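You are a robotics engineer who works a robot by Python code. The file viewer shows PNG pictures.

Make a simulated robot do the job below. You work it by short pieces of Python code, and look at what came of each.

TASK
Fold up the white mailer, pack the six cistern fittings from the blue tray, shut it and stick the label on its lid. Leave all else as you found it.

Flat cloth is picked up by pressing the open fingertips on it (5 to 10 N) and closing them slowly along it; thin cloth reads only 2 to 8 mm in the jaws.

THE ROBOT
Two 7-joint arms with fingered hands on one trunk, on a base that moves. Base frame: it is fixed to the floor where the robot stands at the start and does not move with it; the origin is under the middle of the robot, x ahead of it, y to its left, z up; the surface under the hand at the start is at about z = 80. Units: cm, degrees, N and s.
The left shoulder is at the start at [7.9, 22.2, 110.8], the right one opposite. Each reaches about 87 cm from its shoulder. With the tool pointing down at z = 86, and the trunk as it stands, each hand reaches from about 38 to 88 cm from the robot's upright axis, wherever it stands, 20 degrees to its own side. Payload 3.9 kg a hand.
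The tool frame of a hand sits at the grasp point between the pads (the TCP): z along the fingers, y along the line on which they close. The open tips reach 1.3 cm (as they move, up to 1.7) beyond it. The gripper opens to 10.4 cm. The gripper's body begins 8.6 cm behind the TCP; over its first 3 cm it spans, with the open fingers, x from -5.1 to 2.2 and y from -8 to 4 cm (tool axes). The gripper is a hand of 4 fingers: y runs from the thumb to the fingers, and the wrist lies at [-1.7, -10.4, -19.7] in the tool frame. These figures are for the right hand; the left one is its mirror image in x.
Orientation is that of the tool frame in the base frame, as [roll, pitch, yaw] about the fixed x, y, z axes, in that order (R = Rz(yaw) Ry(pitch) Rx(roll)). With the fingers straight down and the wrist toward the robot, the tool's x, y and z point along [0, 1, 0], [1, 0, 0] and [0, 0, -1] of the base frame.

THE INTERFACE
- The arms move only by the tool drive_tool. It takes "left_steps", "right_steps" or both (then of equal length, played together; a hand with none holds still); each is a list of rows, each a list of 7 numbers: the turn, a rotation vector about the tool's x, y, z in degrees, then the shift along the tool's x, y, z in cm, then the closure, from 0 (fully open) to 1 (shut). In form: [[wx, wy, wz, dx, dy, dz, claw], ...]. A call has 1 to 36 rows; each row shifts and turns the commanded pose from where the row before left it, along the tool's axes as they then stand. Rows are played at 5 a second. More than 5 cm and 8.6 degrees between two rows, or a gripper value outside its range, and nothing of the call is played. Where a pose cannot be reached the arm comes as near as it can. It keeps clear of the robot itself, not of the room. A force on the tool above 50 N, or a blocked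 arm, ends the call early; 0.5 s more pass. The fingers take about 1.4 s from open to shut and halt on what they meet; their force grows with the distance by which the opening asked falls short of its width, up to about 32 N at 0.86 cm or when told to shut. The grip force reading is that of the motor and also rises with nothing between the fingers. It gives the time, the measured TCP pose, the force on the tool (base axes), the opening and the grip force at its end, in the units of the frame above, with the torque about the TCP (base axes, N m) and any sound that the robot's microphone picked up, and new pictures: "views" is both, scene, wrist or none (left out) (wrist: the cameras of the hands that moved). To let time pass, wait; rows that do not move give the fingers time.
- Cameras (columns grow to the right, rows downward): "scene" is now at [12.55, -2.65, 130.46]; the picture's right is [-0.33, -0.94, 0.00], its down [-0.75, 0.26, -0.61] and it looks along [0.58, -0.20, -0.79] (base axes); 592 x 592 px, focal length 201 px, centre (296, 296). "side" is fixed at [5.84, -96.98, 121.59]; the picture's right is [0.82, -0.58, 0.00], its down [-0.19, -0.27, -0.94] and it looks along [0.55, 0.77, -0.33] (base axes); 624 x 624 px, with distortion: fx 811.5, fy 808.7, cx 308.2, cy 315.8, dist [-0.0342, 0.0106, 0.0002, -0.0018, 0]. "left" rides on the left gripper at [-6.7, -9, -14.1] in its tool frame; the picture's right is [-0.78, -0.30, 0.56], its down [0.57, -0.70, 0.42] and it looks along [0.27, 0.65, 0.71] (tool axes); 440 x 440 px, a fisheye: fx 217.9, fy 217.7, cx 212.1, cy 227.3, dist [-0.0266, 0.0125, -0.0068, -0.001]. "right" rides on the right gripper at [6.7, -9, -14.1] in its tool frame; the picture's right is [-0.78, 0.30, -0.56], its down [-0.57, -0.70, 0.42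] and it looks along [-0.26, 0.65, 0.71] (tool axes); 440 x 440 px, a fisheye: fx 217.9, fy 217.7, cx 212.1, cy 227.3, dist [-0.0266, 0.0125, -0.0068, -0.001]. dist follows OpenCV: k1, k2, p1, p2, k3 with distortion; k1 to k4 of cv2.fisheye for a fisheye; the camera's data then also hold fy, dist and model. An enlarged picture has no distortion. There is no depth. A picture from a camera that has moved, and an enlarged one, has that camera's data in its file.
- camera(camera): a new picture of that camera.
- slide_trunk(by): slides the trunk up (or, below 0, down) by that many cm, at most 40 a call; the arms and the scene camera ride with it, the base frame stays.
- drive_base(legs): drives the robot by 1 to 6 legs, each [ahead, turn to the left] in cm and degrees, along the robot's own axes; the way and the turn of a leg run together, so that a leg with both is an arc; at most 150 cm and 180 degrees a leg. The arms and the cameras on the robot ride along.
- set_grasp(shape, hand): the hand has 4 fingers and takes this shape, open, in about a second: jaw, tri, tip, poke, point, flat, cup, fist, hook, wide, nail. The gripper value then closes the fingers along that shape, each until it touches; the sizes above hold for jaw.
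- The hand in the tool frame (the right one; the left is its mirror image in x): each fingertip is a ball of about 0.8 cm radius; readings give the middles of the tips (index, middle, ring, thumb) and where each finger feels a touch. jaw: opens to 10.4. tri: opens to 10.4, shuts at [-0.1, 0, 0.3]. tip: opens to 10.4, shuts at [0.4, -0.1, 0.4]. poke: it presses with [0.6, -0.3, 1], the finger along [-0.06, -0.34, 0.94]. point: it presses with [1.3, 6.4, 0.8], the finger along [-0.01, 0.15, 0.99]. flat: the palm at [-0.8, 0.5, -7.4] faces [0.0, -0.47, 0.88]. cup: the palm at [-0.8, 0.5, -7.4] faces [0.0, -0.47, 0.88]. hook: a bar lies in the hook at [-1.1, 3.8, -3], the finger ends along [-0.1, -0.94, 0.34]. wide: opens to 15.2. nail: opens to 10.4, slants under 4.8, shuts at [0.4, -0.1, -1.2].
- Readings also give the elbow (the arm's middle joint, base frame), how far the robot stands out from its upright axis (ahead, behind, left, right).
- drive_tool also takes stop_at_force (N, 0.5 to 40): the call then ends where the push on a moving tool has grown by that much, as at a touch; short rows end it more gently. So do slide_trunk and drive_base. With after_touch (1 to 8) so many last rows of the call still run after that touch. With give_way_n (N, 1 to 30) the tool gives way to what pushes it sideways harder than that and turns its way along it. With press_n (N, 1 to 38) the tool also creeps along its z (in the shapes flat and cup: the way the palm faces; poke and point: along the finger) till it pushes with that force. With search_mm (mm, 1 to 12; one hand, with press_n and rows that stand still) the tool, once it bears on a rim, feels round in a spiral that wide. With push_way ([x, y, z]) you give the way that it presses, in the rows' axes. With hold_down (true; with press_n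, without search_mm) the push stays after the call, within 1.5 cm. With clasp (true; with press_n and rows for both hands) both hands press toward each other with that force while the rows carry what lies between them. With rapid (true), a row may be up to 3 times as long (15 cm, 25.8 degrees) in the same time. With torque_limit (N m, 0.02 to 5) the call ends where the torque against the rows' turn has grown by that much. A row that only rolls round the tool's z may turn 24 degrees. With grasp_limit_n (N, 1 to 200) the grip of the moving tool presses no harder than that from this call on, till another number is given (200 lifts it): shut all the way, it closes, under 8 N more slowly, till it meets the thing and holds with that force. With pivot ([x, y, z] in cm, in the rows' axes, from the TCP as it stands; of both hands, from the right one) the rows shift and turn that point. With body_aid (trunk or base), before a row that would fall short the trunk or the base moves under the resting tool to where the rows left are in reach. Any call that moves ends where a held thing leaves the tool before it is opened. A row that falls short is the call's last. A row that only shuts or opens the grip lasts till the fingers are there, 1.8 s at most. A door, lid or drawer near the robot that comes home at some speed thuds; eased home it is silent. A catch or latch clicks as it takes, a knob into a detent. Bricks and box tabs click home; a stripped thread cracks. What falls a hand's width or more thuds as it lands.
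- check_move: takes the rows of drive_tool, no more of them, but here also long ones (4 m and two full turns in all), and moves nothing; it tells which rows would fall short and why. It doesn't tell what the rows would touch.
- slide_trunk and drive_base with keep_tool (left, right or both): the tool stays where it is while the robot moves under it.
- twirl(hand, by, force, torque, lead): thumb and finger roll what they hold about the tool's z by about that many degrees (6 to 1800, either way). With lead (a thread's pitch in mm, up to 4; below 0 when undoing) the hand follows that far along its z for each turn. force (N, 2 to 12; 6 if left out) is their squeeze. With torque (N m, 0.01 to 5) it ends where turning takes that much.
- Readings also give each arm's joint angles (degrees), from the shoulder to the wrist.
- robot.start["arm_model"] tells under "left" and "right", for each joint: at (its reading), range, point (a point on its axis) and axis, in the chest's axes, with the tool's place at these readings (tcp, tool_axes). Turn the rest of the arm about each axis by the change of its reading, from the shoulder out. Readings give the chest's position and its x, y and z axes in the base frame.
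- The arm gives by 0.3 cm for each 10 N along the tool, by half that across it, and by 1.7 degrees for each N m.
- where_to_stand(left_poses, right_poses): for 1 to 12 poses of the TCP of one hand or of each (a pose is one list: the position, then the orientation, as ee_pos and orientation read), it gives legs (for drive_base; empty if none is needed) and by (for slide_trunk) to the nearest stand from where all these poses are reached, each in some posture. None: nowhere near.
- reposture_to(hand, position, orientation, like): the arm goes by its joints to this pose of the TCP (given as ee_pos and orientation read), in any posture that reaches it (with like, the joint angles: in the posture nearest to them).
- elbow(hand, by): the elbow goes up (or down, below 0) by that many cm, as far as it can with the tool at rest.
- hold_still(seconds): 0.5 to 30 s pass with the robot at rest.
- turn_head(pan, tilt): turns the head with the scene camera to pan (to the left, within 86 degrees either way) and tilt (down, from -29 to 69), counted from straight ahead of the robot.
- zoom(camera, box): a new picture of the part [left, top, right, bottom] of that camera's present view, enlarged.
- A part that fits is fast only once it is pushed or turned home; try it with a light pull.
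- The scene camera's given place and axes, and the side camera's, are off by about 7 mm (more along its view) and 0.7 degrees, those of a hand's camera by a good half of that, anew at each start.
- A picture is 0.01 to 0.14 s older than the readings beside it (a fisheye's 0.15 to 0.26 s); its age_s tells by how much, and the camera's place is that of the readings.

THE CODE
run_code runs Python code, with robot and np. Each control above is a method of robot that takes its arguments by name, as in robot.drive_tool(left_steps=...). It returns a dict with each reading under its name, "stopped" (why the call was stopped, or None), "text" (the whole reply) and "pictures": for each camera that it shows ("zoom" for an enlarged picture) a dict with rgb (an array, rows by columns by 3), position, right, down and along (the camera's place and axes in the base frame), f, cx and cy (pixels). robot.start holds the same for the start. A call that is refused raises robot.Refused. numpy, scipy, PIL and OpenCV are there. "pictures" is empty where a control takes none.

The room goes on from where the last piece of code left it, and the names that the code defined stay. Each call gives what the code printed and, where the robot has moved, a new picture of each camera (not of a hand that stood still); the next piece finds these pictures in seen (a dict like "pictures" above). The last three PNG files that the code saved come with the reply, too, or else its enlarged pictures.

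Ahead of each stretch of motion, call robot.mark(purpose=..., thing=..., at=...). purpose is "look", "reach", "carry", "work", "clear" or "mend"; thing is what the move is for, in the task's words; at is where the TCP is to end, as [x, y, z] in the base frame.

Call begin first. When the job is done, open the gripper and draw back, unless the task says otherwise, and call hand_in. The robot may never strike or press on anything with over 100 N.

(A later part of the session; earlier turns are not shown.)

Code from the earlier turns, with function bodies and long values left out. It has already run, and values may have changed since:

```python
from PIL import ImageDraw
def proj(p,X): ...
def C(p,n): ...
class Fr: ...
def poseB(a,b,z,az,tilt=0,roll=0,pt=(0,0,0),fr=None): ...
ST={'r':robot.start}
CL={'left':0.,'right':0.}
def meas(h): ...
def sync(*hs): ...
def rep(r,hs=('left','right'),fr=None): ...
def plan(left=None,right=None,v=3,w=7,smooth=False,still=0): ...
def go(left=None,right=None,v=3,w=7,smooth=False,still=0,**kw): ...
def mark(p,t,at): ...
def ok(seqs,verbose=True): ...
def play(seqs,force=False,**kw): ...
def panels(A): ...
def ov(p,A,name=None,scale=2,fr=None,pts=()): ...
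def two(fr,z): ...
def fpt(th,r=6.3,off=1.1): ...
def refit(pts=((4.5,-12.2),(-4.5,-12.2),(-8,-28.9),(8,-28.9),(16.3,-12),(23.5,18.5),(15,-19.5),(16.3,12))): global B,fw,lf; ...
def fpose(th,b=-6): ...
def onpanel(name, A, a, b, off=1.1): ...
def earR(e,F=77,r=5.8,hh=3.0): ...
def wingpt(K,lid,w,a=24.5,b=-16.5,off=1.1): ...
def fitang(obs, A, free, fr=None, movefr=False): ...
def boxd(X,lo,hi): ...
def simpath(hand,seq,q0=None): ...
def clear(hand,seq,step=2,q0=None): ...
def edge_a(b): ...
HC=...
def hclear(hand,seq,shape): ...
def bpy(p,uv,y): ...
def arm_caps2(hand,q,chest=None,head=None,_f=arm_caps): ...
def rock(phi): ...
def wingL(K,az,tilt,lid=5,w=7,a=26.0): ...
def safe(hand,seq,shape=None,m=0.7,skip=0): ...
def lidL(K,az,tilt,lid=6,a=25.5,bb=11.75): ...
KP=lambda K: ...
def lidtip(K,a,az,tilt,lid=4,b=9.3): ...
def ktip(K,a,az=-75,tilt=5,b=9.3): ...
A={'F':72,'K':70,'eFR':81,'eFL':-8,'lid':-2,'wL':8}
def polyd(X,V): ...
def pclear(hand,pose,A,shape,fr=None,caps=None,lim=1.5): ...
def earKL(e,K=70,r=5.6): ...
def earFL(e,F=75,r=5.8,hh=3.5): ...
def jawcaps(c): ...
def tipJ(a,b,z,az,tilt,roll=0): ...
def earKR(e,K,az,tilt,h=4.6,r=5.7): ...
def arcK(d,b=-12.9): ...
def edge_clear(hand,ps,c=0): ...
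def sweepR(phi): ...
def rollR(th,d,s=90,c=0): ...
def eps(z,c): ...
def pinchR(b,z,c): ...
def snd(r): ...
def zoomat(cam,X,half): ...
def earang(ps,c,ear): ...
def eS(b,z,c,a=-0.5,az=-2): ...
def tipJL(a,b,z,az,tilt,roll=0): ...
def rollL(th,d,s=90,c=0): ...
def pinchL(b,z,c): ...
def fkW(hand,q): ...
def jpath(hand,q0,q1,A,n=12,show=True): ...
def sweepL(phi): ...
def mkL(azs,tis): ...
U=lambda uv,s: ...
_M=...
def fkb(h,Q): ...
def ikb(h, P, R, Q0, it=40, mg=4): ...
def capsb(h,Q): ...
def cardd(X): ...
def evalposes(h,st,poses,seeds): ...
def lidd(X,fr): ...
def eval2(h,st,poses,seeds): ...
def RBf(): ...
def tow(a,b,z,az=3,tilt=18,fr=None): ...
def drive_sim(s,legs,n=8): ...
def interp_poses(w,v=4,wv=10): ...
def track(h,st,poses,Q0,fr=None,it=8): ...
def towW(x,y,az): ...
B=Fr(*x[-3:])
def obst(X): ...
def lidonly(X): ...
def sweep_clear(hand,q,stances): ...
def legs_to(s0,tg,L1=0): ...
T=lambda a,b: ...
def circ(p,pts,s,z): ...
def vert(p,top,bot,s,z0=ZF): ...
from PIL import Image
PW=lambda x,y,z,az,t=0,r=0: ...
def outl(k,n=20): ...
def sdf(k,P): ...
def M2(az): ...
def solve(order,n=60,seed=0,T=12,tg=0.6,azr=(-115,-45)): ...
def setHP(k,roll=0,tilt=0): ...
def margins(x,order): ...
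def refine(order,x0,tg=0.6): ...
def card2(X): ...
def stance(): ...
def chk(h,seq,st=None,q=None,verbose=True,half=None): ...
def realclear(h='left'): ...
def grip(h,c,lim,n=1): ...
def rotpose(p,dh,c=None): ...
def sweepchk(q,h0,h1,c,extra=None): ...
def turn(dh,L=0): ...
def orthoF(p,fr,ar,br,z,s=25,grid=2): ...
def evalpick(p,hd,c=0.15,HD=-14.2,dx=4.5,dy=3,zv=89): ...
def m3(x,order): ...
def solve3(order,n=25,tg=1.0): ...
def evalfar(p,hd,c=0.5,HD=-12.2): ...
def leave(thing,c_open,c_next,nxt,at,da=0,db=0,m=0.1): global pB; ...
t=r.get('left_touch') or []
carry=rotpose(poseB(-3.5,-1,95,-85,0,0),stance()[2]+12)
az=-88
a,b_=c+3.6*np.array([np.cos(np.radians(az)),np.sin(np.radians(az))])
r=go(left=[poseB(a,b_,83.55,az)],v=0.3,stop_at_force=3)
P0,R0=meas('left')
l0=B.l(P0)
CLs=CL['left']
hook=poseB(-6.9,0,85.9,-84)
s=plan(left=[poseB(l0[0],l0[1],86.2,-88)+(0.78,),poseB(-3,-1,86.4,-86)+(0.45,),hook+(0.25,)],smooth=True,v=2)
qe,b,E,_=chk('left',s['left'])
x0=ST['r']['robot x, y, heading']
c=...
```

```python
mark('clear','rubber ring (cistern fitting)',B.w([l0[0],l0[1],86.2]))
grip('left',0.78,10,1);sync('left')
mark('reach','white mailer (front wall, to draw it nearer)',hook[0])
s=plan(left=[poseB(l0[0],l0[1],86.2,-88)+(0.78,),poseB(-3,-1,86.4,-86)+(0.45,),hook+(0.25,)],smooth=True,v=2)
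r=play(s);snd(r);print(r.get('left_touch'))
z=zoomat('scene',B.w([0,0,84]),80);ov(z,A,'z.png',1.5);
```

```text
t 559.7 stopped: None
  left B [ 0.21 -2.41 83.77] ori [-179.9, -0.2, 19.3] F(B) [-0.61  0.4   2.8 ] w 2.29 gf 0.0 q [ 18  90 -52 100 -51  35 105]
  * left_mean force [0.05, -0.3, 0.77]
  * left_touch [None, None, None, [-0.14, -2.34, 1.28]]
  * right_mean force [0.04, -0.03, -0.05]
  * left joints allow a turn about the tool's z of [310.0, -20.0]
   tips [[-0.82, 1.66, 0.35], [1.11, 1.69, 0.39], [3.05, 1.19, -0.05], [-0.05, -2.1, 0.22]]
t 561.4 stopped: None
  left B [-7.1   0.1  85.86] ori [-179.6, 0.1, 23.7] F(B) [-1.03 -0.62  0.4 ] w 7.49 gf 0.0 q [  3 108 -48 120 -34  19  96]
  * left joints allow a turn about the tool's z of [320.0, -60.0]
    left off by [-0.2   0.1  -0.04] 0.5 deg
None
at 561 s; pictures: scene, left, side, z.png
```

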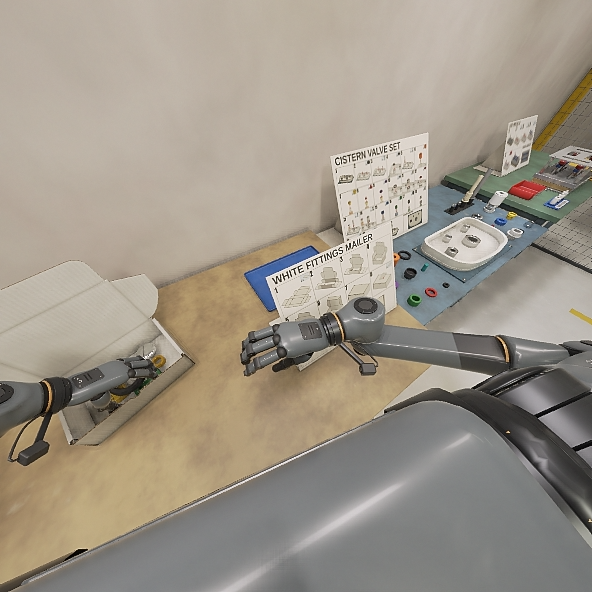

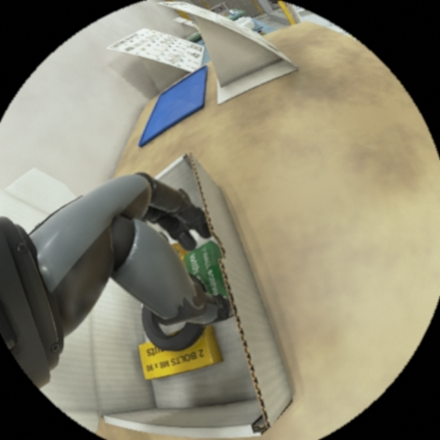

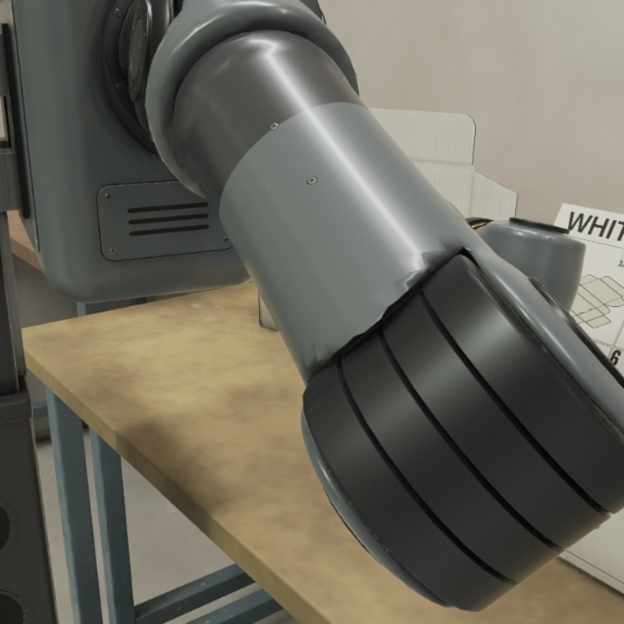

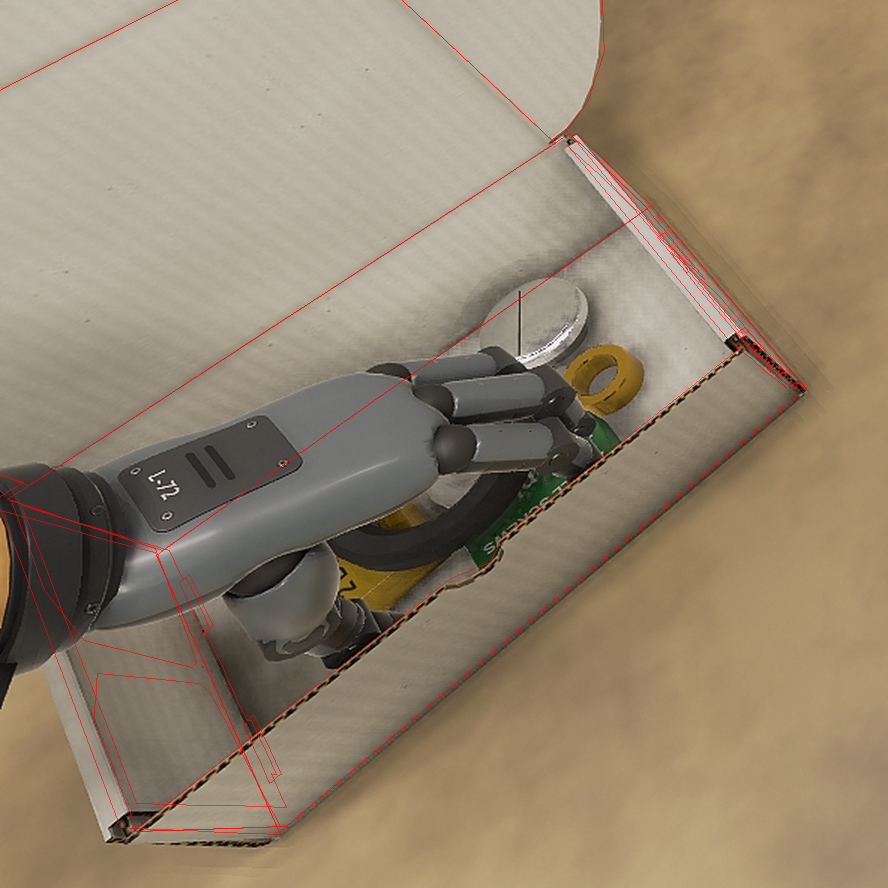

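```python
x0=ST['r']['robot x, y, heading'];leg=[-20,-7]
x1=drive_sim(x0,[leg])[-1];mark('carry','white mailer (draw it nearer, clear of the label dispenser)',Fr(*x1).w(Fr(*x0).l(meas('left')[0])))
r=robot.drive_base(legs=[leg],stop_at_force=10);rep(r,('left',));snd(r);sync();print(r['robot x, y, heading'],r['chest position'],r['left_force'],r.get('left_touch'))
x1=r['robot x, y, heading'];c=Fr(*x1).w(Fr(*x0).l(B.w([0.3,0,80])));B_old=B;B=Fr(c[0],c[1],B.yaw+x1[2]-x0[2]);print(B.o,B.yaw)
z=zoomat('scene',B.w([2,0,90]),110);ov(z,A,'z.png',1.5)
pB=C(robot.camera(camera='left')['pictures']['left'],'left');ov(pB,A,'ovl.png',2)
pS=C(robot.camera(camera='side')['pictures']['side'],'side');ov(pS,A,'ovs.png',1.5);
```

```text
t 569.0 stopped: None
  left B [-23.23   4.87  85.76] ori [-179.7, 0.1, 16.7] F(B) [-1.07 -0.08  0.7 ] w 7.95 gf 0.0 q [  3 108 -48 120 -34  20  96]
[8.93, -25.79, -18.5] [9.03, -26.05, 120.12] [-1.0, -0.4, 0.7] None
[61.58 -8.24  0.  ] 10.884408855036188
at 569 s; pictures: scene, right, left, side, z.png, ovl.png, ovs.png
```

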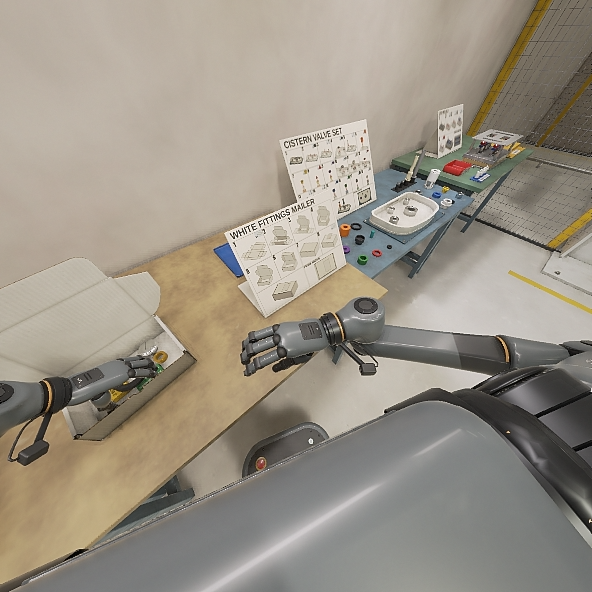

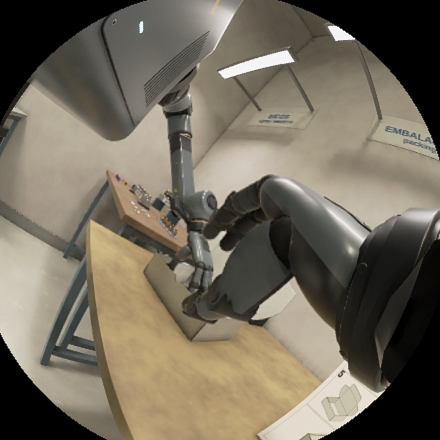

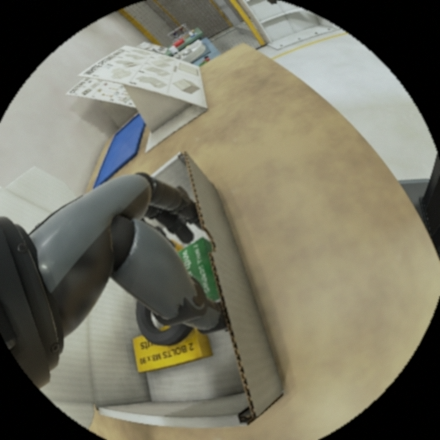

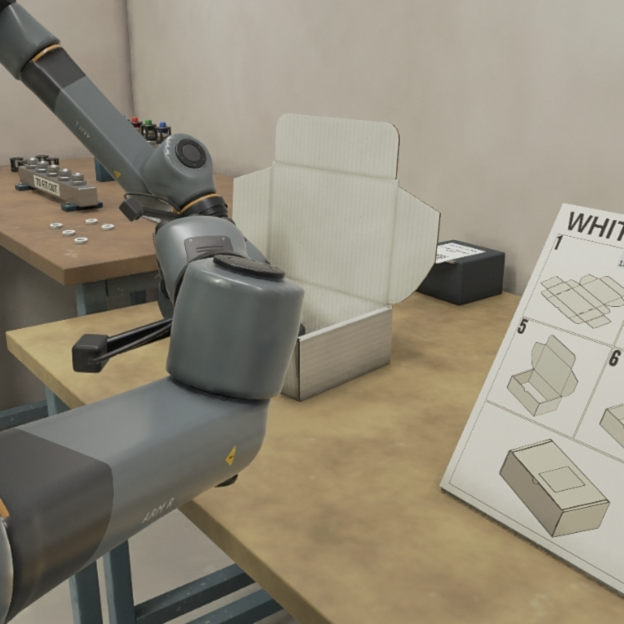

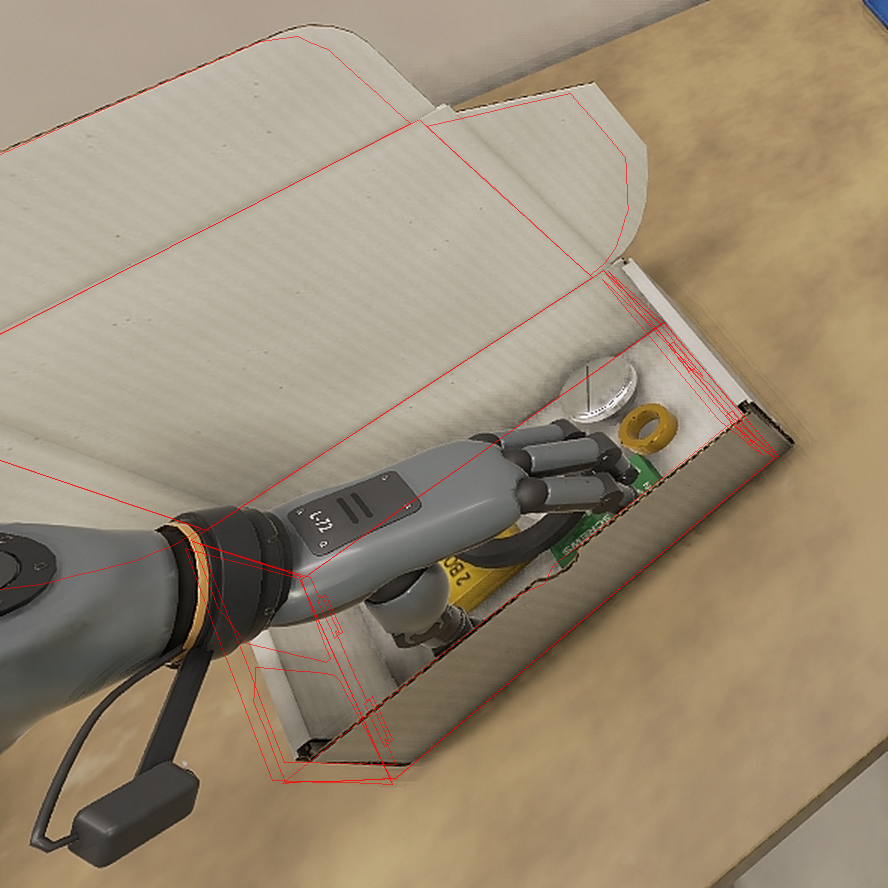

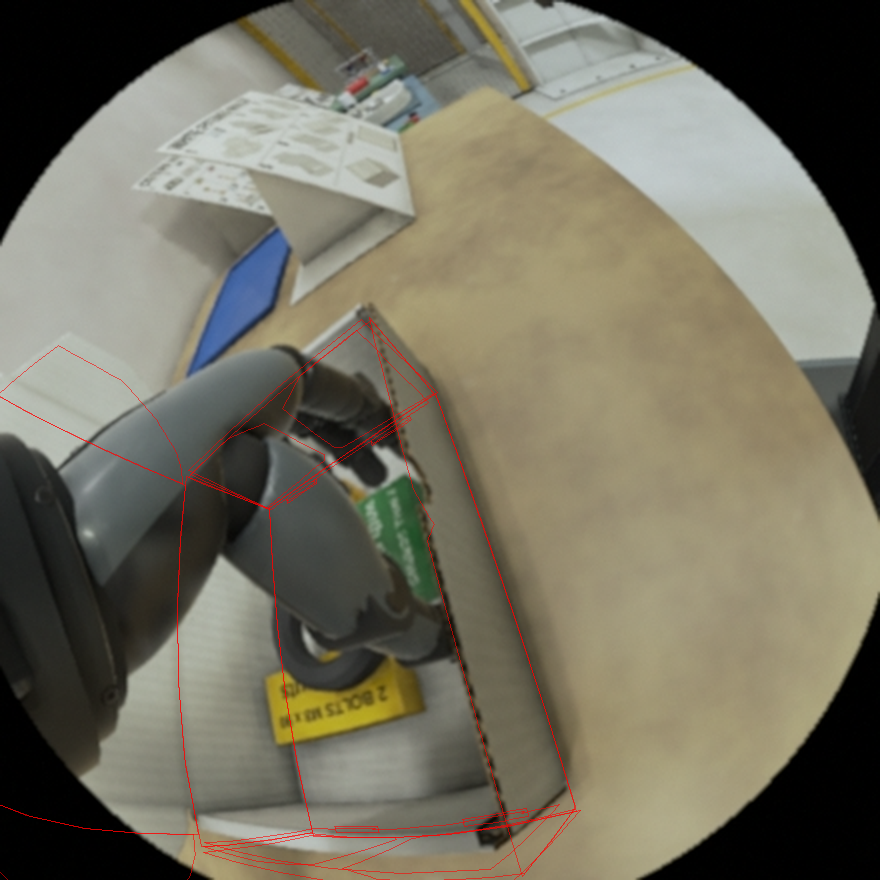

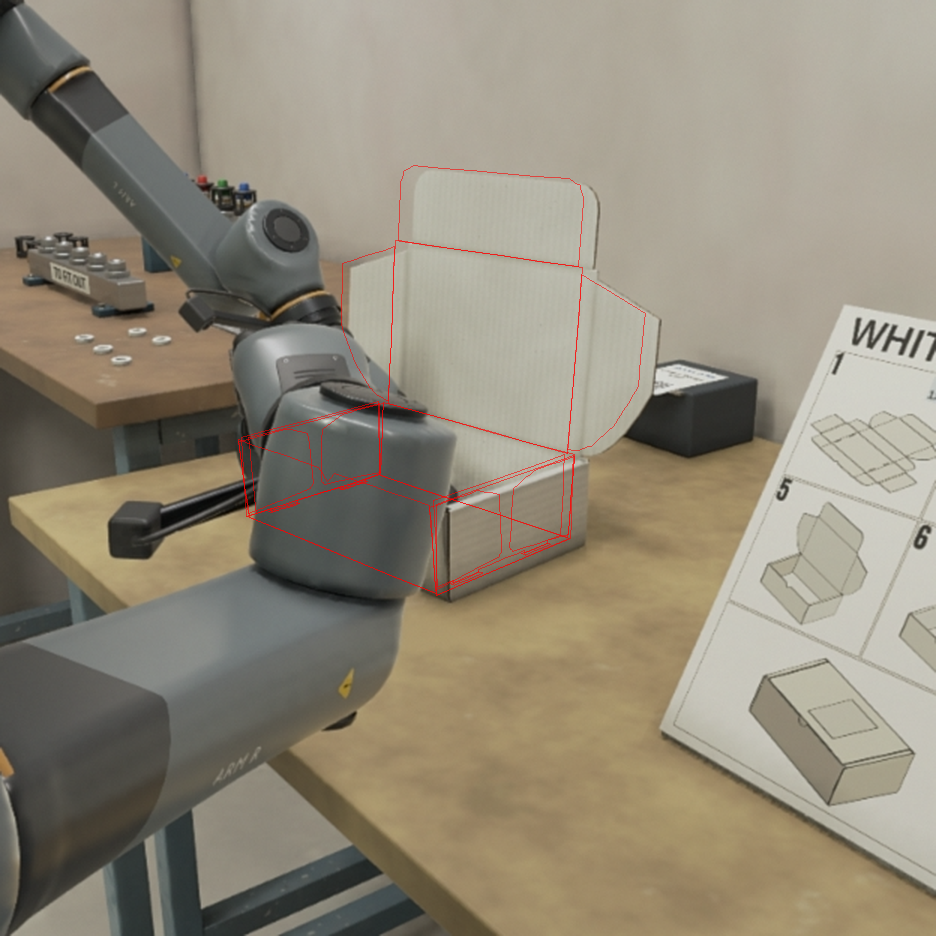

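```python
c=B.w([0.0,-1.5,0]);B=Fr(c[0],c[1],B.yaw)
mark('reach','white mailer (tuck of the lid)',B.w([2,-3,108]))
r=robot.set_grasp(shape='flat',hand='right');rep(r,('right',));CL['right']=0.0;print(r['right_fingertips'],r['right_grip_width'])
pz=zoomat('scene',meas('right')[0],90)
P,R=meas('right')
im=Image.fromarray(pz['rgb']).resize((888,888));d=ImageDraw.Draw(im);sc=888/pz['rgb'].shape[0]
for X in list(r['right_fingertips'])+[[-0.8,0.5,-7.4],[-1.7,-10.4,-19.7],[6.7,-9,-14.1],[0,0,0]]:
    u,v=(proj(pz,P+R@np.array(X))[0]+.5)*sc;d.ellipse([u-4,v-4,u+4,v+4],outline=(255,0,0))
im.save('z.png')
print(HC['point'])
```

```text
t 569.9 stopped: None
  right B [-31.66 -21.57  99.79] ori [133.0, 0.0, 158.1] F(B) [ 0.36 -0.27  0.7 ] w 9.6 gf 0.0 q [-10  72 -34 137 -36  33  75]
[[1.63, 9.2, -1.93], [-1.16, 10.34, -1.71], [-3.81, 9.41, -1.96], [4.58, 5.27, -4.58]] 9.6
[((1.3, 6.3, 0), (1.1, 2.7, -9), 1.1), ((-3.3, 3, -8.5), (-3.3, 2.6, -3.9), 1.2), ((-3.3, 2.6, -3.9), (-3.2, -0.3, -4.0), 1.1), ((-3.2, -0.3, -4), (-3.1, -1, -6), 1.0), ((2, 3.2, -2.8), (1.2, -3.5, -5.5), 1.4), ((-3, 2, -9), (-2.5, -4, -12), 2.2), ((0.6, 2, -9), (0, -4, -11), 2.2)]
at 570 s; pictures: scene, right, side, z.png
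```

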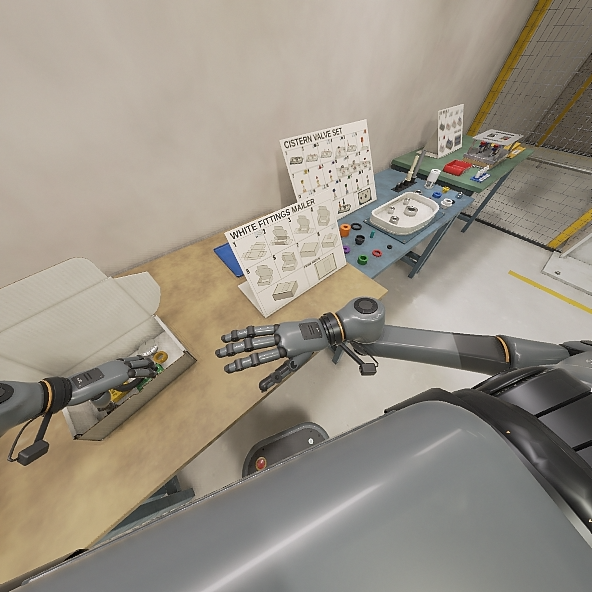

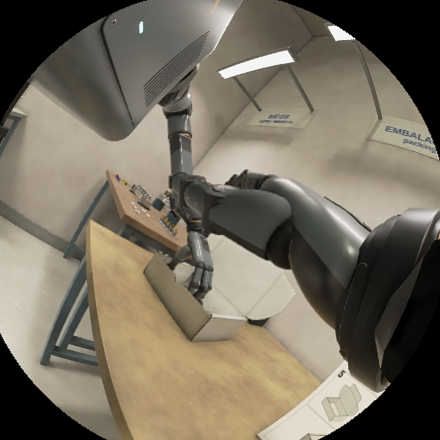

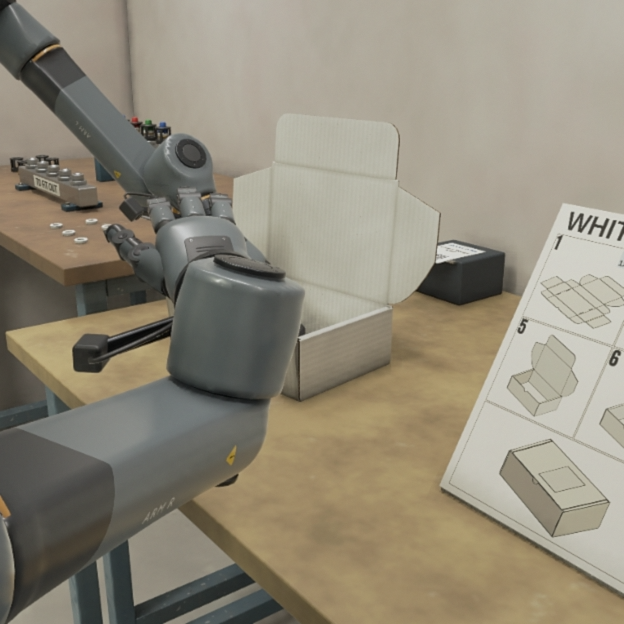

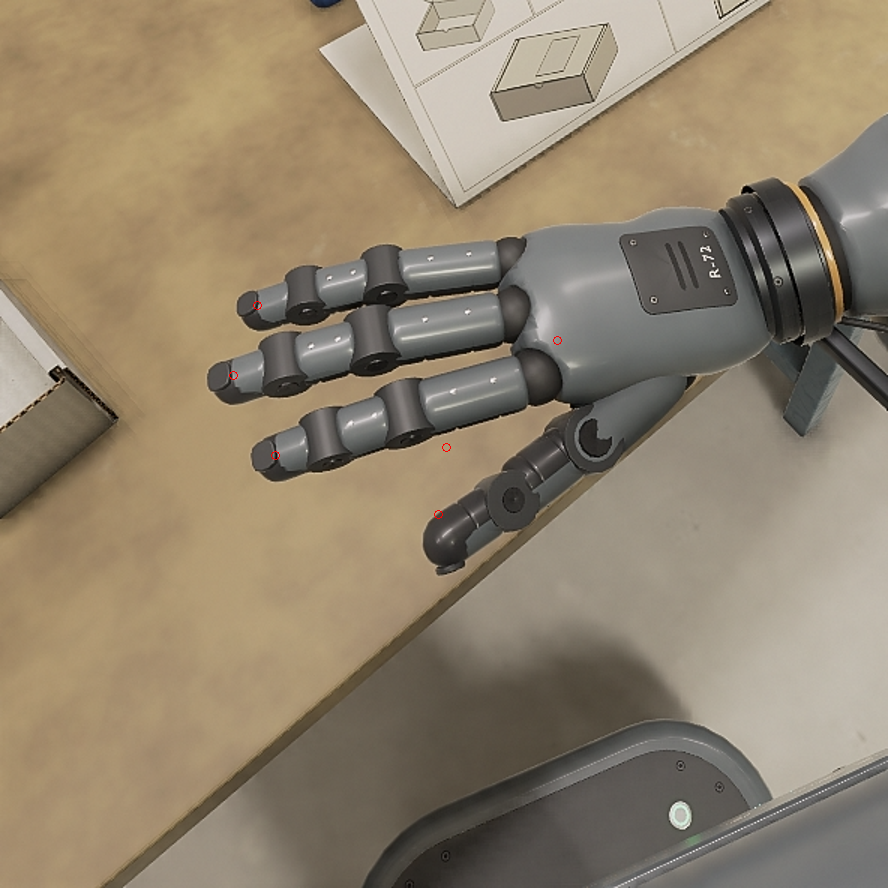

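```python
mark('look','white mailer',meas('left')[0])
r=robot.turn_head(pan=25,tilt=40);rep(r,());print(r.get('right_fingertips'))
zS=zoomat('side',B.w([6,-3,96]),170);ov(zS,A,'zs.png',1.5)
zC=zoomat('scene',B.w([5,0,97]),95);ov(zC,A,'zc.png',1.5)
```

```text
t 571.4 stopped: None
[[1.63, 9.5, -2.39], [-1.02, 10.6, -1.91], [-3.82, 9.69, -2.36], [4.18, 5.7, -4.72]]
at 571 s; pictures: scene, side, zs.png, zc.png
```

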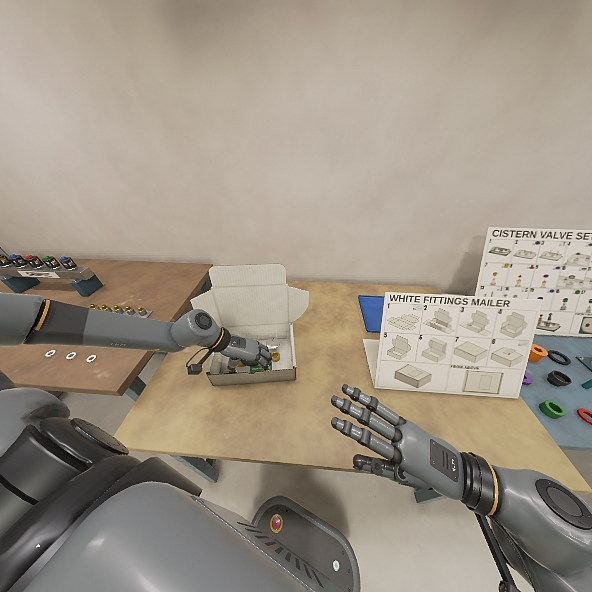

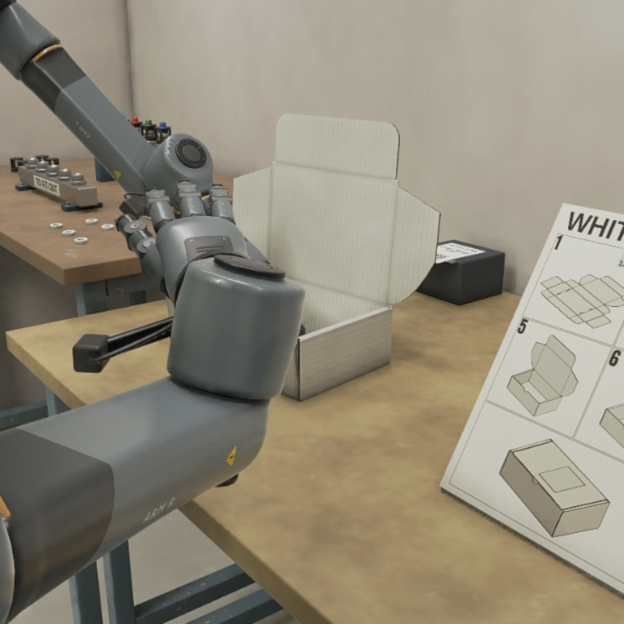

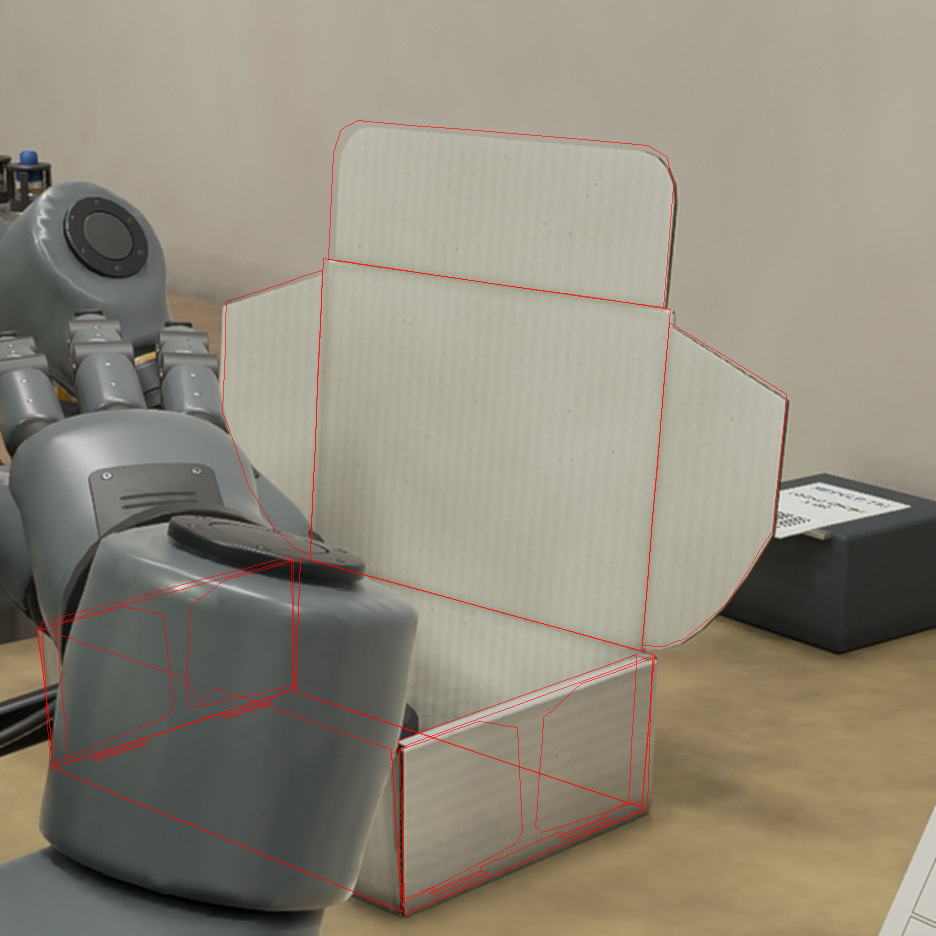

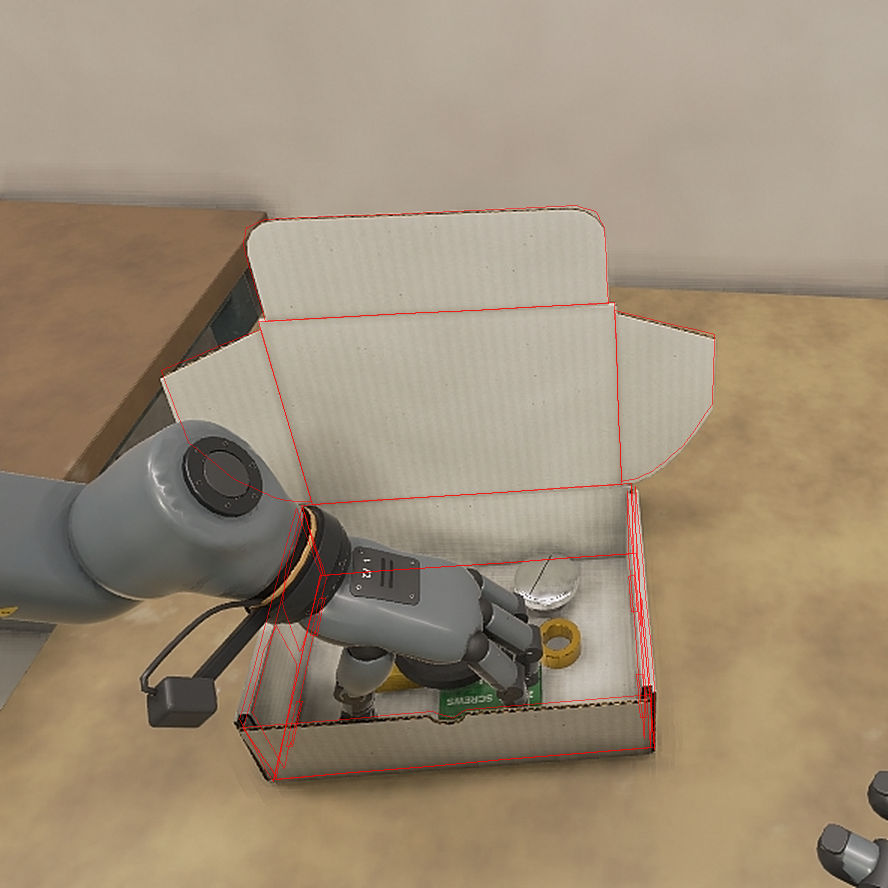

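```python
A['tuck']=-3;A['wR']=-1;A['wL']=6
def lidframe(A):
    Pn,T=panels(A);o=T['lid']([[16.2,0,0]])[0];u=T['lid']([[17.2,0,0]])[0]-o;n=T['lid']([[16.2,0,1]])[0]-o;return o,u,n
bh=np.array([0,1.,0])
def toW(P,R): return B.w(P),B.R@R
def tuckpose(AA,t,psi=40,rho=5.2,b0=6.0,back=0,s=1):
    o,u,n=lidframe(AA);H=o+16.5*u;c,sn=np.cos(np.radians(t)),np.sin(np.radians(t));ut=u*c+n*sn;m=-(n*c-u*sn)
    z=-ut*np.cos(np.radians(psi))-s*bh*np.sin(np.radians(psi));R=np.stack([np.cross(m,z),m,z],1)
    return toW(H+rho*ut+s*b0*bh-z*back,R)
def chkA(h,seq,Aseq,st=None,q=None,skip=()):
    global A
    A_=A;best={};E=0;MG=999
    for p,AA in zip(seq,Aseq):
        A=AA;q,b,e,mg=chk(h,[p],st,q,verbose=False);E=max(E,e);MG=min(MG,mg)
        for k,v in b.items():
            if v[0]<best.get(k,(99,))[0]: best[k]=(v[0],v[1][0],v[1][-1],{x:round(float(AA.get(x,0))) for x in('lid','tuck','wL')})
    A=A_;print(h,'err',round(float(E),1),'mg',round(MG),'q',q.round(0),{k:v for k,v in best.items() if v[0]<(7 if k=='card' else 2.5) and k not in skip});return q
print(lidframe(A))
P0,R0=meas('left');l0=B.l(P0)
for psi in (30,40,50):
    w=[poseB(l0[0]+.8,l0[1],92,-80)+(0.3,),poseB(-2,9,106,-45,0,-psi*.5)+(0.45,),poseB(5,10,115,-15,0,-psi*.9)+(0.5,),tuckpose(A,-3,psi,back=5)+(0.5,),tuckpose(A,-3,psi)+(0.55,)]
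    s=plan(left=w,smooth=True,v=3.5,w=8);q,b,E,_=chk('left',s['left'])
    ts=np.linspace(-3,105,13);q=chkA('left',[tuckpose(A,t,psi)+(0.97,) for t in ts],[{**A,'tuck':t} for t in ts],q=q,skip=('tuck',))
```

```text
(array([ 9.01,  0.  , 88.03]), array([0.08, 0.  , 1.  ]), array([-1.  ,  0.  ,  0.08]))
left err 0.0 mg 1 q [  7. 140. -41. 109.  -0.  24. 171.] {'F': (0.6, ('hand', 0, 18)), 'tuck': (1.1, ('hand', 11, 30))}
left err 7.1 mg 1 q [  22.   92.  -80.   98.  -90. -105.  167.] {'F': (-0.2, 'arm', 23, {'lid': 0, 'tuck': 105, 'wL': 6}), 'sL': (-0.4, 'arm', 23, {'lid': 0, 'tuck': 105, 'wL': 6}), 'inL': (0.2, 'arm', 23, {'lid': 0, 'tuck': 105, 'wL': 6})}
left err 0.0 mg 1 q [ 18. 134. -52. 112.   7.  23. 163.] {'F': (0.6, ('hand', 0, 18)), 'tuck': (0.7, ('hand', 11, 9))}
left err 10.1 mg 1 q [  47.   92. -109.   96.  -90. -109.  171.] {'F': (0.3, 'arm', 29, {'lid': 0, 'tuck': 105, 'wL': 6}), 'lid': (2.2, 'hand', 9, {'lid': 0, 'tuck': -3, 'wL': 6}), 'sL': (0.9, 'arm', 23, {'lid': 0, 'tuck': 105, 'wL': 6}), 'inL': (1.5, 'arm', 23, {'lid': 0, 'tuck': 105, 'wL': 6})}
left err 0.0 mg 1 q [ 23. 132. -59. 116.  29.  23. 145.] {'F': (0.6, ('hand', 0, 18)), 'tuck': (0.1, ('hand', 12, 9))}
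left err 0.0 mg 1 q [  70.   90. -138.  109.   80.  114.  -16.] {'F': (1.0, 'arm', 29, {'lid': 0, 'tuck': 105, 'wL': 6}), 'lid': (1.8, 'hand', 9, {'lid': 0, 'tuck': -3, 'wL': 6}), 'sL': (0.6, 'arm', 29, {'lid': 0, 'tuck': 105, 'wL': 6}), 'inL': (0.7, 'arm', 29, {'lid': 0, 'tuck': 105, 'wL': 6})}
at 571 s; pictures: none, as the robot has not moved
```

```python
def wingpose(AA,w,s,psi=35,s0=10.5,d0=4.8,back=0):
    # s=+1 left, -1 right; fingers on the outer face
    o,u,n=lidframe(AA);c,sn=np.cos(np.radians(w)),np.sin(np.radians(w));e=s*bh*c+n*sn;m=-n*c+s*bh*sn
    z=-u*np.cos(np.radians(psi))-e*np.sin(np.radians(psi));R=np.stack([np.cross(m,z),m,z],1)
    return toW(o+s*11.75*bh+s0*u+d0*e-z*back,R)
rs=np.random.RandomState(0)
def seedsfor(h,n=40):
    rg=_M[h]['rg'];return np.array([30,50,-30,100,0,0,30.])+rs.randn(n,7)*[30,30,40,15,60,50,70]
def bestq(h,st,poses,n=40):
    rg=_M[h]['rg'];Q0=np.clip(seedsfor(h,n),rg[:,0]+5,rg[:,1]-5)
    E,MG,CC_,LL,QQ=track(h,st,poses,Q0);g=(E.max(0)<0.2)
    sc=np.where(g,MG.min(0),-1);i=sc.argmax();return g.sum(),round(float(sc[i])),round(float(CC_[:,i].min()),1),QQ[0,i].round(0),QQ[-1,i].round(0)
ts=np.linspace(-3,100,9)
for hd in (-5,10):
    for cz in (120.2,110):
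        st=(9.0,-26.0,hd,cz)
        for h,s_ in (('left',1),('right',-1)):
            for psi in (25,45):
                print(hd,cz,h,psi,'tuck',bestq(h,st,[tuckpose(A,t,psi,s=s_) for t in ts]))
            print(hd,cz,h,'   wing',bestq(h,st,[wingpose(A,w,s_) for w in np.linspace(0,65,6)]))
```

```text
-5 120.2 left 25 tuck (np.int64(34), 10, 41.1, array([ 52.,  93., -44., 114.,  87., -56.,  65.]), array([ 22.,  78., -63.,  99., -96., -83., 162.]))
-5 120.2 left 45 tuck (np.int64(28), 20, 46.4, array([ 30.,  96., -27., 114., 101., -38.,  62.]), array([ -7.,  13.,   7.,  95., -23.,  55.,  47.]))
-5 120.2 left    wing (np.int64(32), 18, 39.9, array([ 18.,  20.,  30., 108.,  43., -96.,  22.]), array([  9.,   1.,   3., 123., -30., -97.,  79.]))
-5 120.2 right 25 tuck (np.int64(22), 14, 8.3, array([103.,  27., -86.,  76.,  94., -48.,  67.]), array([ 63.,  22., -94.,  68., -89., -75., 158.]))
-5 120.2 right 45 tuck (np.int64(36), 27, 11.2, array([ 60.,   4., -27.,  78.,  48., -73.,  56.]), array([ 28.,   7., -47.,  73.,  10.,  46.,  16.]))
-5 120.2 right    wing (np.int64(29), 22, 2.7, array([  72.,   38.,  -68.,   65.,  -82.,   42., -150.]), array([  91.,   27.,  -81.,   85., -131.,   84.,  -39.]))
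-5 110 left 25 tuck (np.int64(23), 9, 41.1, array([ 53.,  85., -25., 107.,  89., -77.,  63.]), array([ 45.,  94., -83., 113., -83., -84., 160.]))
-5 110 left 45 tuck (np.int64(19), 12, 46.4, array([-30., 124.,  37., 101., 134., -38.,  49.]), array([ -8.,  26.,   3., 111.,  -9.,  37.,  45.]))
-5 110 left    wing (np.int64(25), 17, 43.9, array([   8.,   69.,   15.,   89.,  -91.,   71., -155.]), array([  25.,   88.,   -7.,  121., -127.,   97.,  -57.]))
-5 110 right 25 tuck (np.int64(23), 21, 6.3, array([ 98.,  22., -61.,  68.,  83., -70.,  62.]), array([ 56.,  28., -70.,  83., -98., -55., 151.]))
-5 110 right 45 tuck (np.int64(37), 29, 11.2, array([ 73.,   7., -24.,  75.,  55., -79.,  60.]), array([ 29.,   6., -40.,  86.,   2.,  32.,  24.]))
-5 110 right    wing (np.int64(30), 17, 7.6, array([ 88.,  46., -77.,  90.,  90., -42.,  62.]), array([ 99.,  33., -86., 104.,  57., -89., 155.]))
10 120.2 left 25 tuck (np.int64(29), 19, 41.1, array([ 49.,  36., -18.,  98.,  53., -90.,  51.]), array([ -1.,  -1.,  -8.,  94., -21.,  42.,  24.]))
10 120.2 left 45 tuck (np.int64(32), 28, 46.4, array([ 101.,   76., -100.,  102.,  117.,  -26.,   54.]), array([  7.,   5.,  -2.,  83., -33.,  57.,  50.]))
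10 120.2 left    wing (np.int64(33), 20, 43.9, array([ 41.,  73., -43., 101.,  86., -44.,  46.]), array([ 41.,  60., -52., 123.,  24., -95., 139.]))
10 120.2 right 25 tuck (np.int64(26), 21, 6.7, array([ 86.,  51., -73.,  96.,  78., -58.,  77.]), array([ 49.,  42., -81.,  83., -95., -74., 151.]))
10 120.2 right 45 tuck (np.int64(27), 28, 11.2, array([ 48.,  25., -23.,  97.,  51., -75.,  65.]), array([ 12.,  10., -27.,  85.,  -7.,  44.,  24.]))
10 120.2 right    wing (np.int64(37), 20, 3.3, array([  61.,   63.,  -63.,   83.,  -85.,   39., -141.]), array([  76.,   48.,  -70.,  101., -138.,   95.,  -38.]))
10 110 left 25 tuck (np.int64(28), 14, 41.1, array([ 65.,  48., -26.,  94.,  70., -90.,  57.]), array([  3.,  -6.,  -3., 105., -41.,  32.,  44.]))
10 110 left 45 tuck (np.int64(32), 24, 46.4, array([101.,  78., -86.,  99., 117., -42.,  57.]), array([ 10.,   6.,   1.,  95., -41.,  46.,  64.]))
10 110 left    wing (np.int64(31), 16, 43.9, array([ 52.,  79., -42., 103.,  95., -52.,  48.]), array([ 60.,  70., -55., 127.,  43., -98., 141.]))
10 110 right 25 tuck (np.int64(30), 22, 5.6, array([ 74.,  31., -33.,  87.,  60., -91.,  65.]), array([  28.,   35.,  -41.,   97., -115.,  -41.,  149.]))
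10 110 right 45 tuck (np.int64(32), 24, 10.7, array([ 66.,  40., -32.,  96.,  69., -72.,  74.]), array([ 13.,   2., -17.,  94., -32.,  34.,  46.]))
10 110 right    wing (np.int64(30), 21, 2.8, array([  72.,   67.,  -64.,   85.,  -79.,   47., -139.]), array([  94.,   53.,  -75.,  101., -122.,   94.,  -40.]))
at 571 s; pictures: none, as the robot has not moved
```

```python
def idx(c,s): return np.array([-s*(0.72+0.5*(1-c)),5.9-5.1*c,0.38])
def wingpush(AA,w,s,wh,c,psi=32,si=10.6,di=4.1,dl=0):
    # index tip on the outer face; hand turned as for wing angle wh of an upright lid (lid angle dl)
    o,u,n=lidframe(AA);cw,sn=np.cos(np.radians(w)),np.sin(np.radians(w));e=s*bh*cw+n*sn;m=-n*cw+s*bh*sn
    X=B.w(o+s*11.75*bh+si*u+di*e+0.95*m);R=wingpose({**AA,'lid':dl},wh,s,psi)[1]
    return X-R@idx(c,s),R,c
def wingseq(s,psi=32,w0=0,l0=-0.2):
    out=[];AS=[];A1={**A,'tuck':58,'lid':l0}
    def add(p,w,l): out.append(p);AS.append({**A1,'wL':w,'wR':w,'lid':l})
    add(wingpose(A1,w0,s,psi,back=6)+(0.55,),w0,l0);add(wingpose(A1,w0,s,psi)+(0.55,),w0,l0)
    for w in np.linspace(w0,65,7): add(wingpose(A1,w,s,psi)+(0.97,),w,l0)
    for f in np.linspace(0,1,8)[1:]:
        w=65+35*f;add(wingpush(A1,w,s,65-62*f,0.97-0.47*min(1,f*1.6),psi),w,l0)
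    for l in np.linspace(0,50,6)[1:]: add(wingpush({**A1,'lid':l},100,s,3,0.5,psi,dl=l*0.3),100,l)
    return out,AS
st=(9.0,-26.0,8,120.2)
for psi in (25,32):
  for h,s_ in (('left',1),('right',-1)):
    seq,AS=wingseq(s_,psi);res=bestq(h,st,seq,60);print(psi,h,res)
    chkA(h,seq,AS,st,res[3])
  L=wingseq(1,psi)[0];Rr=wingseq(-1,psi)[0]
  print('wrist gap',min(np.linalg.norm(a[0]+a[1]@[1.7,-10.4,-19.7]-b[0]-b[1]@[-1.7,-10.4,-19.7]) for a,b in zip(L,Rr)).round(1),'cam gap',min(np.linalg.norm(a[0]+a[1]@[-6.7,-9.8,-15]-b[0]-b[1]@[6.7,-9.8,-15]) for a,b in zip(L,Rr)).round(1))
```

```text
25 left (np.int64(47), 12, 42.8, array([  49.,   78.,  -45.,   81.,  -79.,   54., -160.]), array([  30.,   97.,  -50.,  127., -143.,   24.,  -90.]))
left err 0.0 mg 12 q [  30.   97.  -50.  127. -143.   24.  -90.] {'F': (1.9, 'hand', 18, {'lid': 50, 'tuck': 58, 'wL': 100}), 'lid': (0.7, 'hand', 3, {'lid': 50, 'tuck': 58, 'wL': 100}), 'tuck': (2.2, 'hand', 28, {'lid': 0, 'tuck': 58, 'wL': 65}), 'sL': (1.7, 'hand', 18, {'lid': 50, 'tuck': 58, 'wL': 100}), 'inL': (1.8, 'hand', 18, {'lid': 50, 'tuck': 58, 'wL': 100}), 'wL': (-0.3, 'hand', 0, {'lid': 0, 'tuck': 58, 'wL': 80})}
25 right (np.int64(44), 13, 6.4, array([  64.,   58.,  -52.,   81.,  -96.,   57., -141.]), array([  49.,   68.,  -62.,  125., -151.,   48.,  -87.]))
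right err 0.0 mg 13 q [  49.   68.  -61.  125. -151.   48.  -88.] {'card': (6.4, 'arm', 16, {'lid': 0, 'tuck': 58, 'wL': 0}), 'F': (1.9, 'hand', 18, {'lid': 50, 'tuck': 58, 'wL': 100}), 'lid': (0.7, 'hand', 3, {'lid': 50, 'tuck': 58, 'wL': 100}), 'tuck': (2.2, 'hand', 28, {'lid': 0, 'tuck': 58, 'wL': 65}), 'sR': (1.7, 'hand', 18, {'lid': 50, 'tuck': 58, 'wL': 100}), 'inR': (1.8, 'hand', 18, {'lid': 50, 'tuck': 58, 'wL': 100}), 'wR': (-0.3, 'hand', 0, {'lid': 0, 'tuck': 58, 'wL': 80})}
wrist gap 17.0 cam gap 10.0
32 left (np.int64(37), 12, 43.6, array([ 48.,  84., -46., 102.,  97., -46.,  41.]), array([ -2.,  88., -37., 128.,  -6., -18., 118.]))
left err 0.0 mg 12 q [ -2.  88. -37. 128.  -6. -18. 118.] {'F': (1.8, 'hand', 18, {'lid': 50, 'tuck': 58, 'wL': 100}), 'lid': (1.0, 'hand', 3, {'lid': 50, 'tuck': 58, 'wL': 100}), 'sL': (1.6, 'hand', 18, {'lid': 50, 'tuck': 58, 'wL': 100}), 'inL': (1.7, 'hand', 18, {'lid': 50, 'tuck': 58, 'wL': 100}), 'wL': (-0.3, 'hand', 0, {'lid': 0, 'tuck': 58, 'wL': 95})}
32 right (np.int64(52), 14, 8.8, array([ 79.,  69., -79., 104.,  84., -37.,  65.]), array([ 45.,  70., -81., 128.,  -6., -39., 123.]))
right err 0.0 mg 14 q [ 45.  70. -81. 128.  -6. -39. 123.] {'F': (1.8, 'hand', 18, {'lid': 50, 'tuck': 58, 'wL': 100}), 'lid': (1.0, 'hand', 3, {'lid': 50, 'tuck': 58, 'wL': 100}), 'sR': (1.6, 'hand', 18, {'lid': 50, 'tuck': 58, 'wL': 100}), 'inR': (1.7, 'hand', 18, {'lid': 50, 'tuck': 58, 'wL': 100}), 'wR': (-0.3, 'hand', 0, {'lid': 0, 'tuck': 58, 'wL': 95})}
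wrist gap 18.7 cam gap 11.7
at 571 s; pictures: none, as the robot has not moved
```

```python
HD=8;hd0=stance()[2];stN=(9.0,-26.0,HD,120.2)
qL=np.array(ST['r']['left_joint angles']);qR=np.array(ST['r']['right_joint angles'])
def trk(h,st,poses,q):
    E,MG,CC_,LL,QQ=track(h,st,poses,np.array(q,float)[None],it=12);dq=np.abs(np.diff(QQ[:,0],axis=0)).max()
    return round(float(E.max()),1),round(float(MG.min())),round(float(CC_.min()),1),round(float(dq)),QQ[:,0]
rise=[poseB(l0[0]+.7,l0[1],90.5,-82),poseB(-7,3,96,-75,0,-15)]
e=trk('left',stance(),interp_poses([meas('left')]+rise),qL);qL1=e[-1][-1];print('rise',e[:4],qL1.round(0))
pL1=rotpose(rise[-1],HD-hd0);print(B.l(pL1[0]))
seqL,ASL=wingseq(1,32);seqR,ASR=wingseq(-1,32)
preL=wingpose(A,3,1,32,back=7)
for via in (None,poseB(-3,24,104,-40,0,-35),poseB(-3,24,104,-45,0,-50),poseB(-3,24,104,-30,-15,-40),poseB(-3,24,104,-60,0,-40)):
    ps=interp_poses([pL1]+([via] if via else [])+[preL]);e=trk('left',stN,ps,qL1);e2=trk('left',stN,interp_poses(seqL),e[-1][-1]);print('L',e[:4],e[-1][-1].round(0),e2[:4],e2[-1][-1].round(0))
pR1=rotpose(meas('right'),HD-hd0);print(B.l(pR1[0]))
for psi in (35,45):
    pre=tuckpose(A,-3,psi,back=5,s=-1)
    ps=interp_poses([pR1,poseB(-8,-12,114,40,25,psi*.6),poseB(5,-11,117,10,5,psi*.9),pre,tuckpose(A,-3,psi,s=-1)]);e=trk('right',stN,ps,qR)
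    e2=trk('right',stN,[tuckpose(A,t,psi,s=-1) for t in np.linspace(-3,102,14)],e[-1][-1])
    ps=interp_poses([tuckpose(A,102,psi,s=-1),tuckpose(A,60,psi,s=-1),tuckpose(A,55,psi,s=-1,back=6),wingpose(A,0,-1,32,back=9),wingpose(A,0,-1,32,back=6)]);e3=trk('right',stN,ps,e2[-1][-1])
    e4=trk('right',stN,interp_poses(seqR),e3[-1][-1])
    for x in (e,e2,e3,e4): print('R',psi,x[:4],x[-1][-1].round(0))
```

```text
rise (0.0, 18, 32.7, 9) [ 11. 127. -53. 124.  -6.  36.  94.]
[-15.97  23.5   96.  ]
L (0.0, 1, 59.3, 53) [ 112.   86. -138.   89.  -19.   26.  171.] (3.0, 1, 43.6, 37) [ 50.  99. -92. 123. -47. -15. 171.]
L (0.0, 1, 59.3, 55) [ 112.   86. -138.   89.  -19.   26.  171.] (3.0, 1, 43.6, 37) [ 50.  99. -92. 123. -47. -15. 171.]
L (0.0, 1, 59.3, 48) [ 112.   86. -138.   89.  -19.   26.  171.] (3.0, 1, 43.6, 37) [ 50.  99. -92. 123. -47. -15. 171.]
L (0.0, 1, 59.3, 39) [ 112.   86. -138.   89.  -19.   26.  171.] (3.0, 1, 43.6, 37) [ 50.  99. -92. 123. -47. -15. 171.]
L (0.0, 1, 59.3, 50) [ 112.   86. -138.   89.  -19.   26.  171.] (3.0, 1, 43.6, 37) [ 50.  99. -92. 123. -47. -15. 171.]
[-27.06  -9.5   99.78]
R 35 (1.3, 1, 16.4, 25) [ 130.   39. -146.   89.   24.   16.  171.]
R 35 (0.0, 1, 6.0, 13) [  74.   38. -114.   77.  -78.  -90.  165.]
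R 35 (0.0, 1, 5.6, 13) [ 118.   59. -143.   93.    9.   14.  161.]
R 35 (0.0, 1, 3.7, 12) [  70.   72. -107.  126.  -15.  -37.  146.]
R 45 (0.0, 1, 14.2, 21) [ 119.   49. -134.   91.   19.   12.  170.]
R 45 (2.0, 1, 4.7, 15) [  71.   42. -107.   77.  -90.  -83.  171.]
R 45 (2.1, 1, 4.7, 31) [ 119.   59. -143.   94.   10.   13.  160.]
R 45 (0.0, 1, 3.8, 12) [  70.   72. -107.  126.  -15.  -37.  146.]
at 571 s; pictures: none, as the robot has not moved
```

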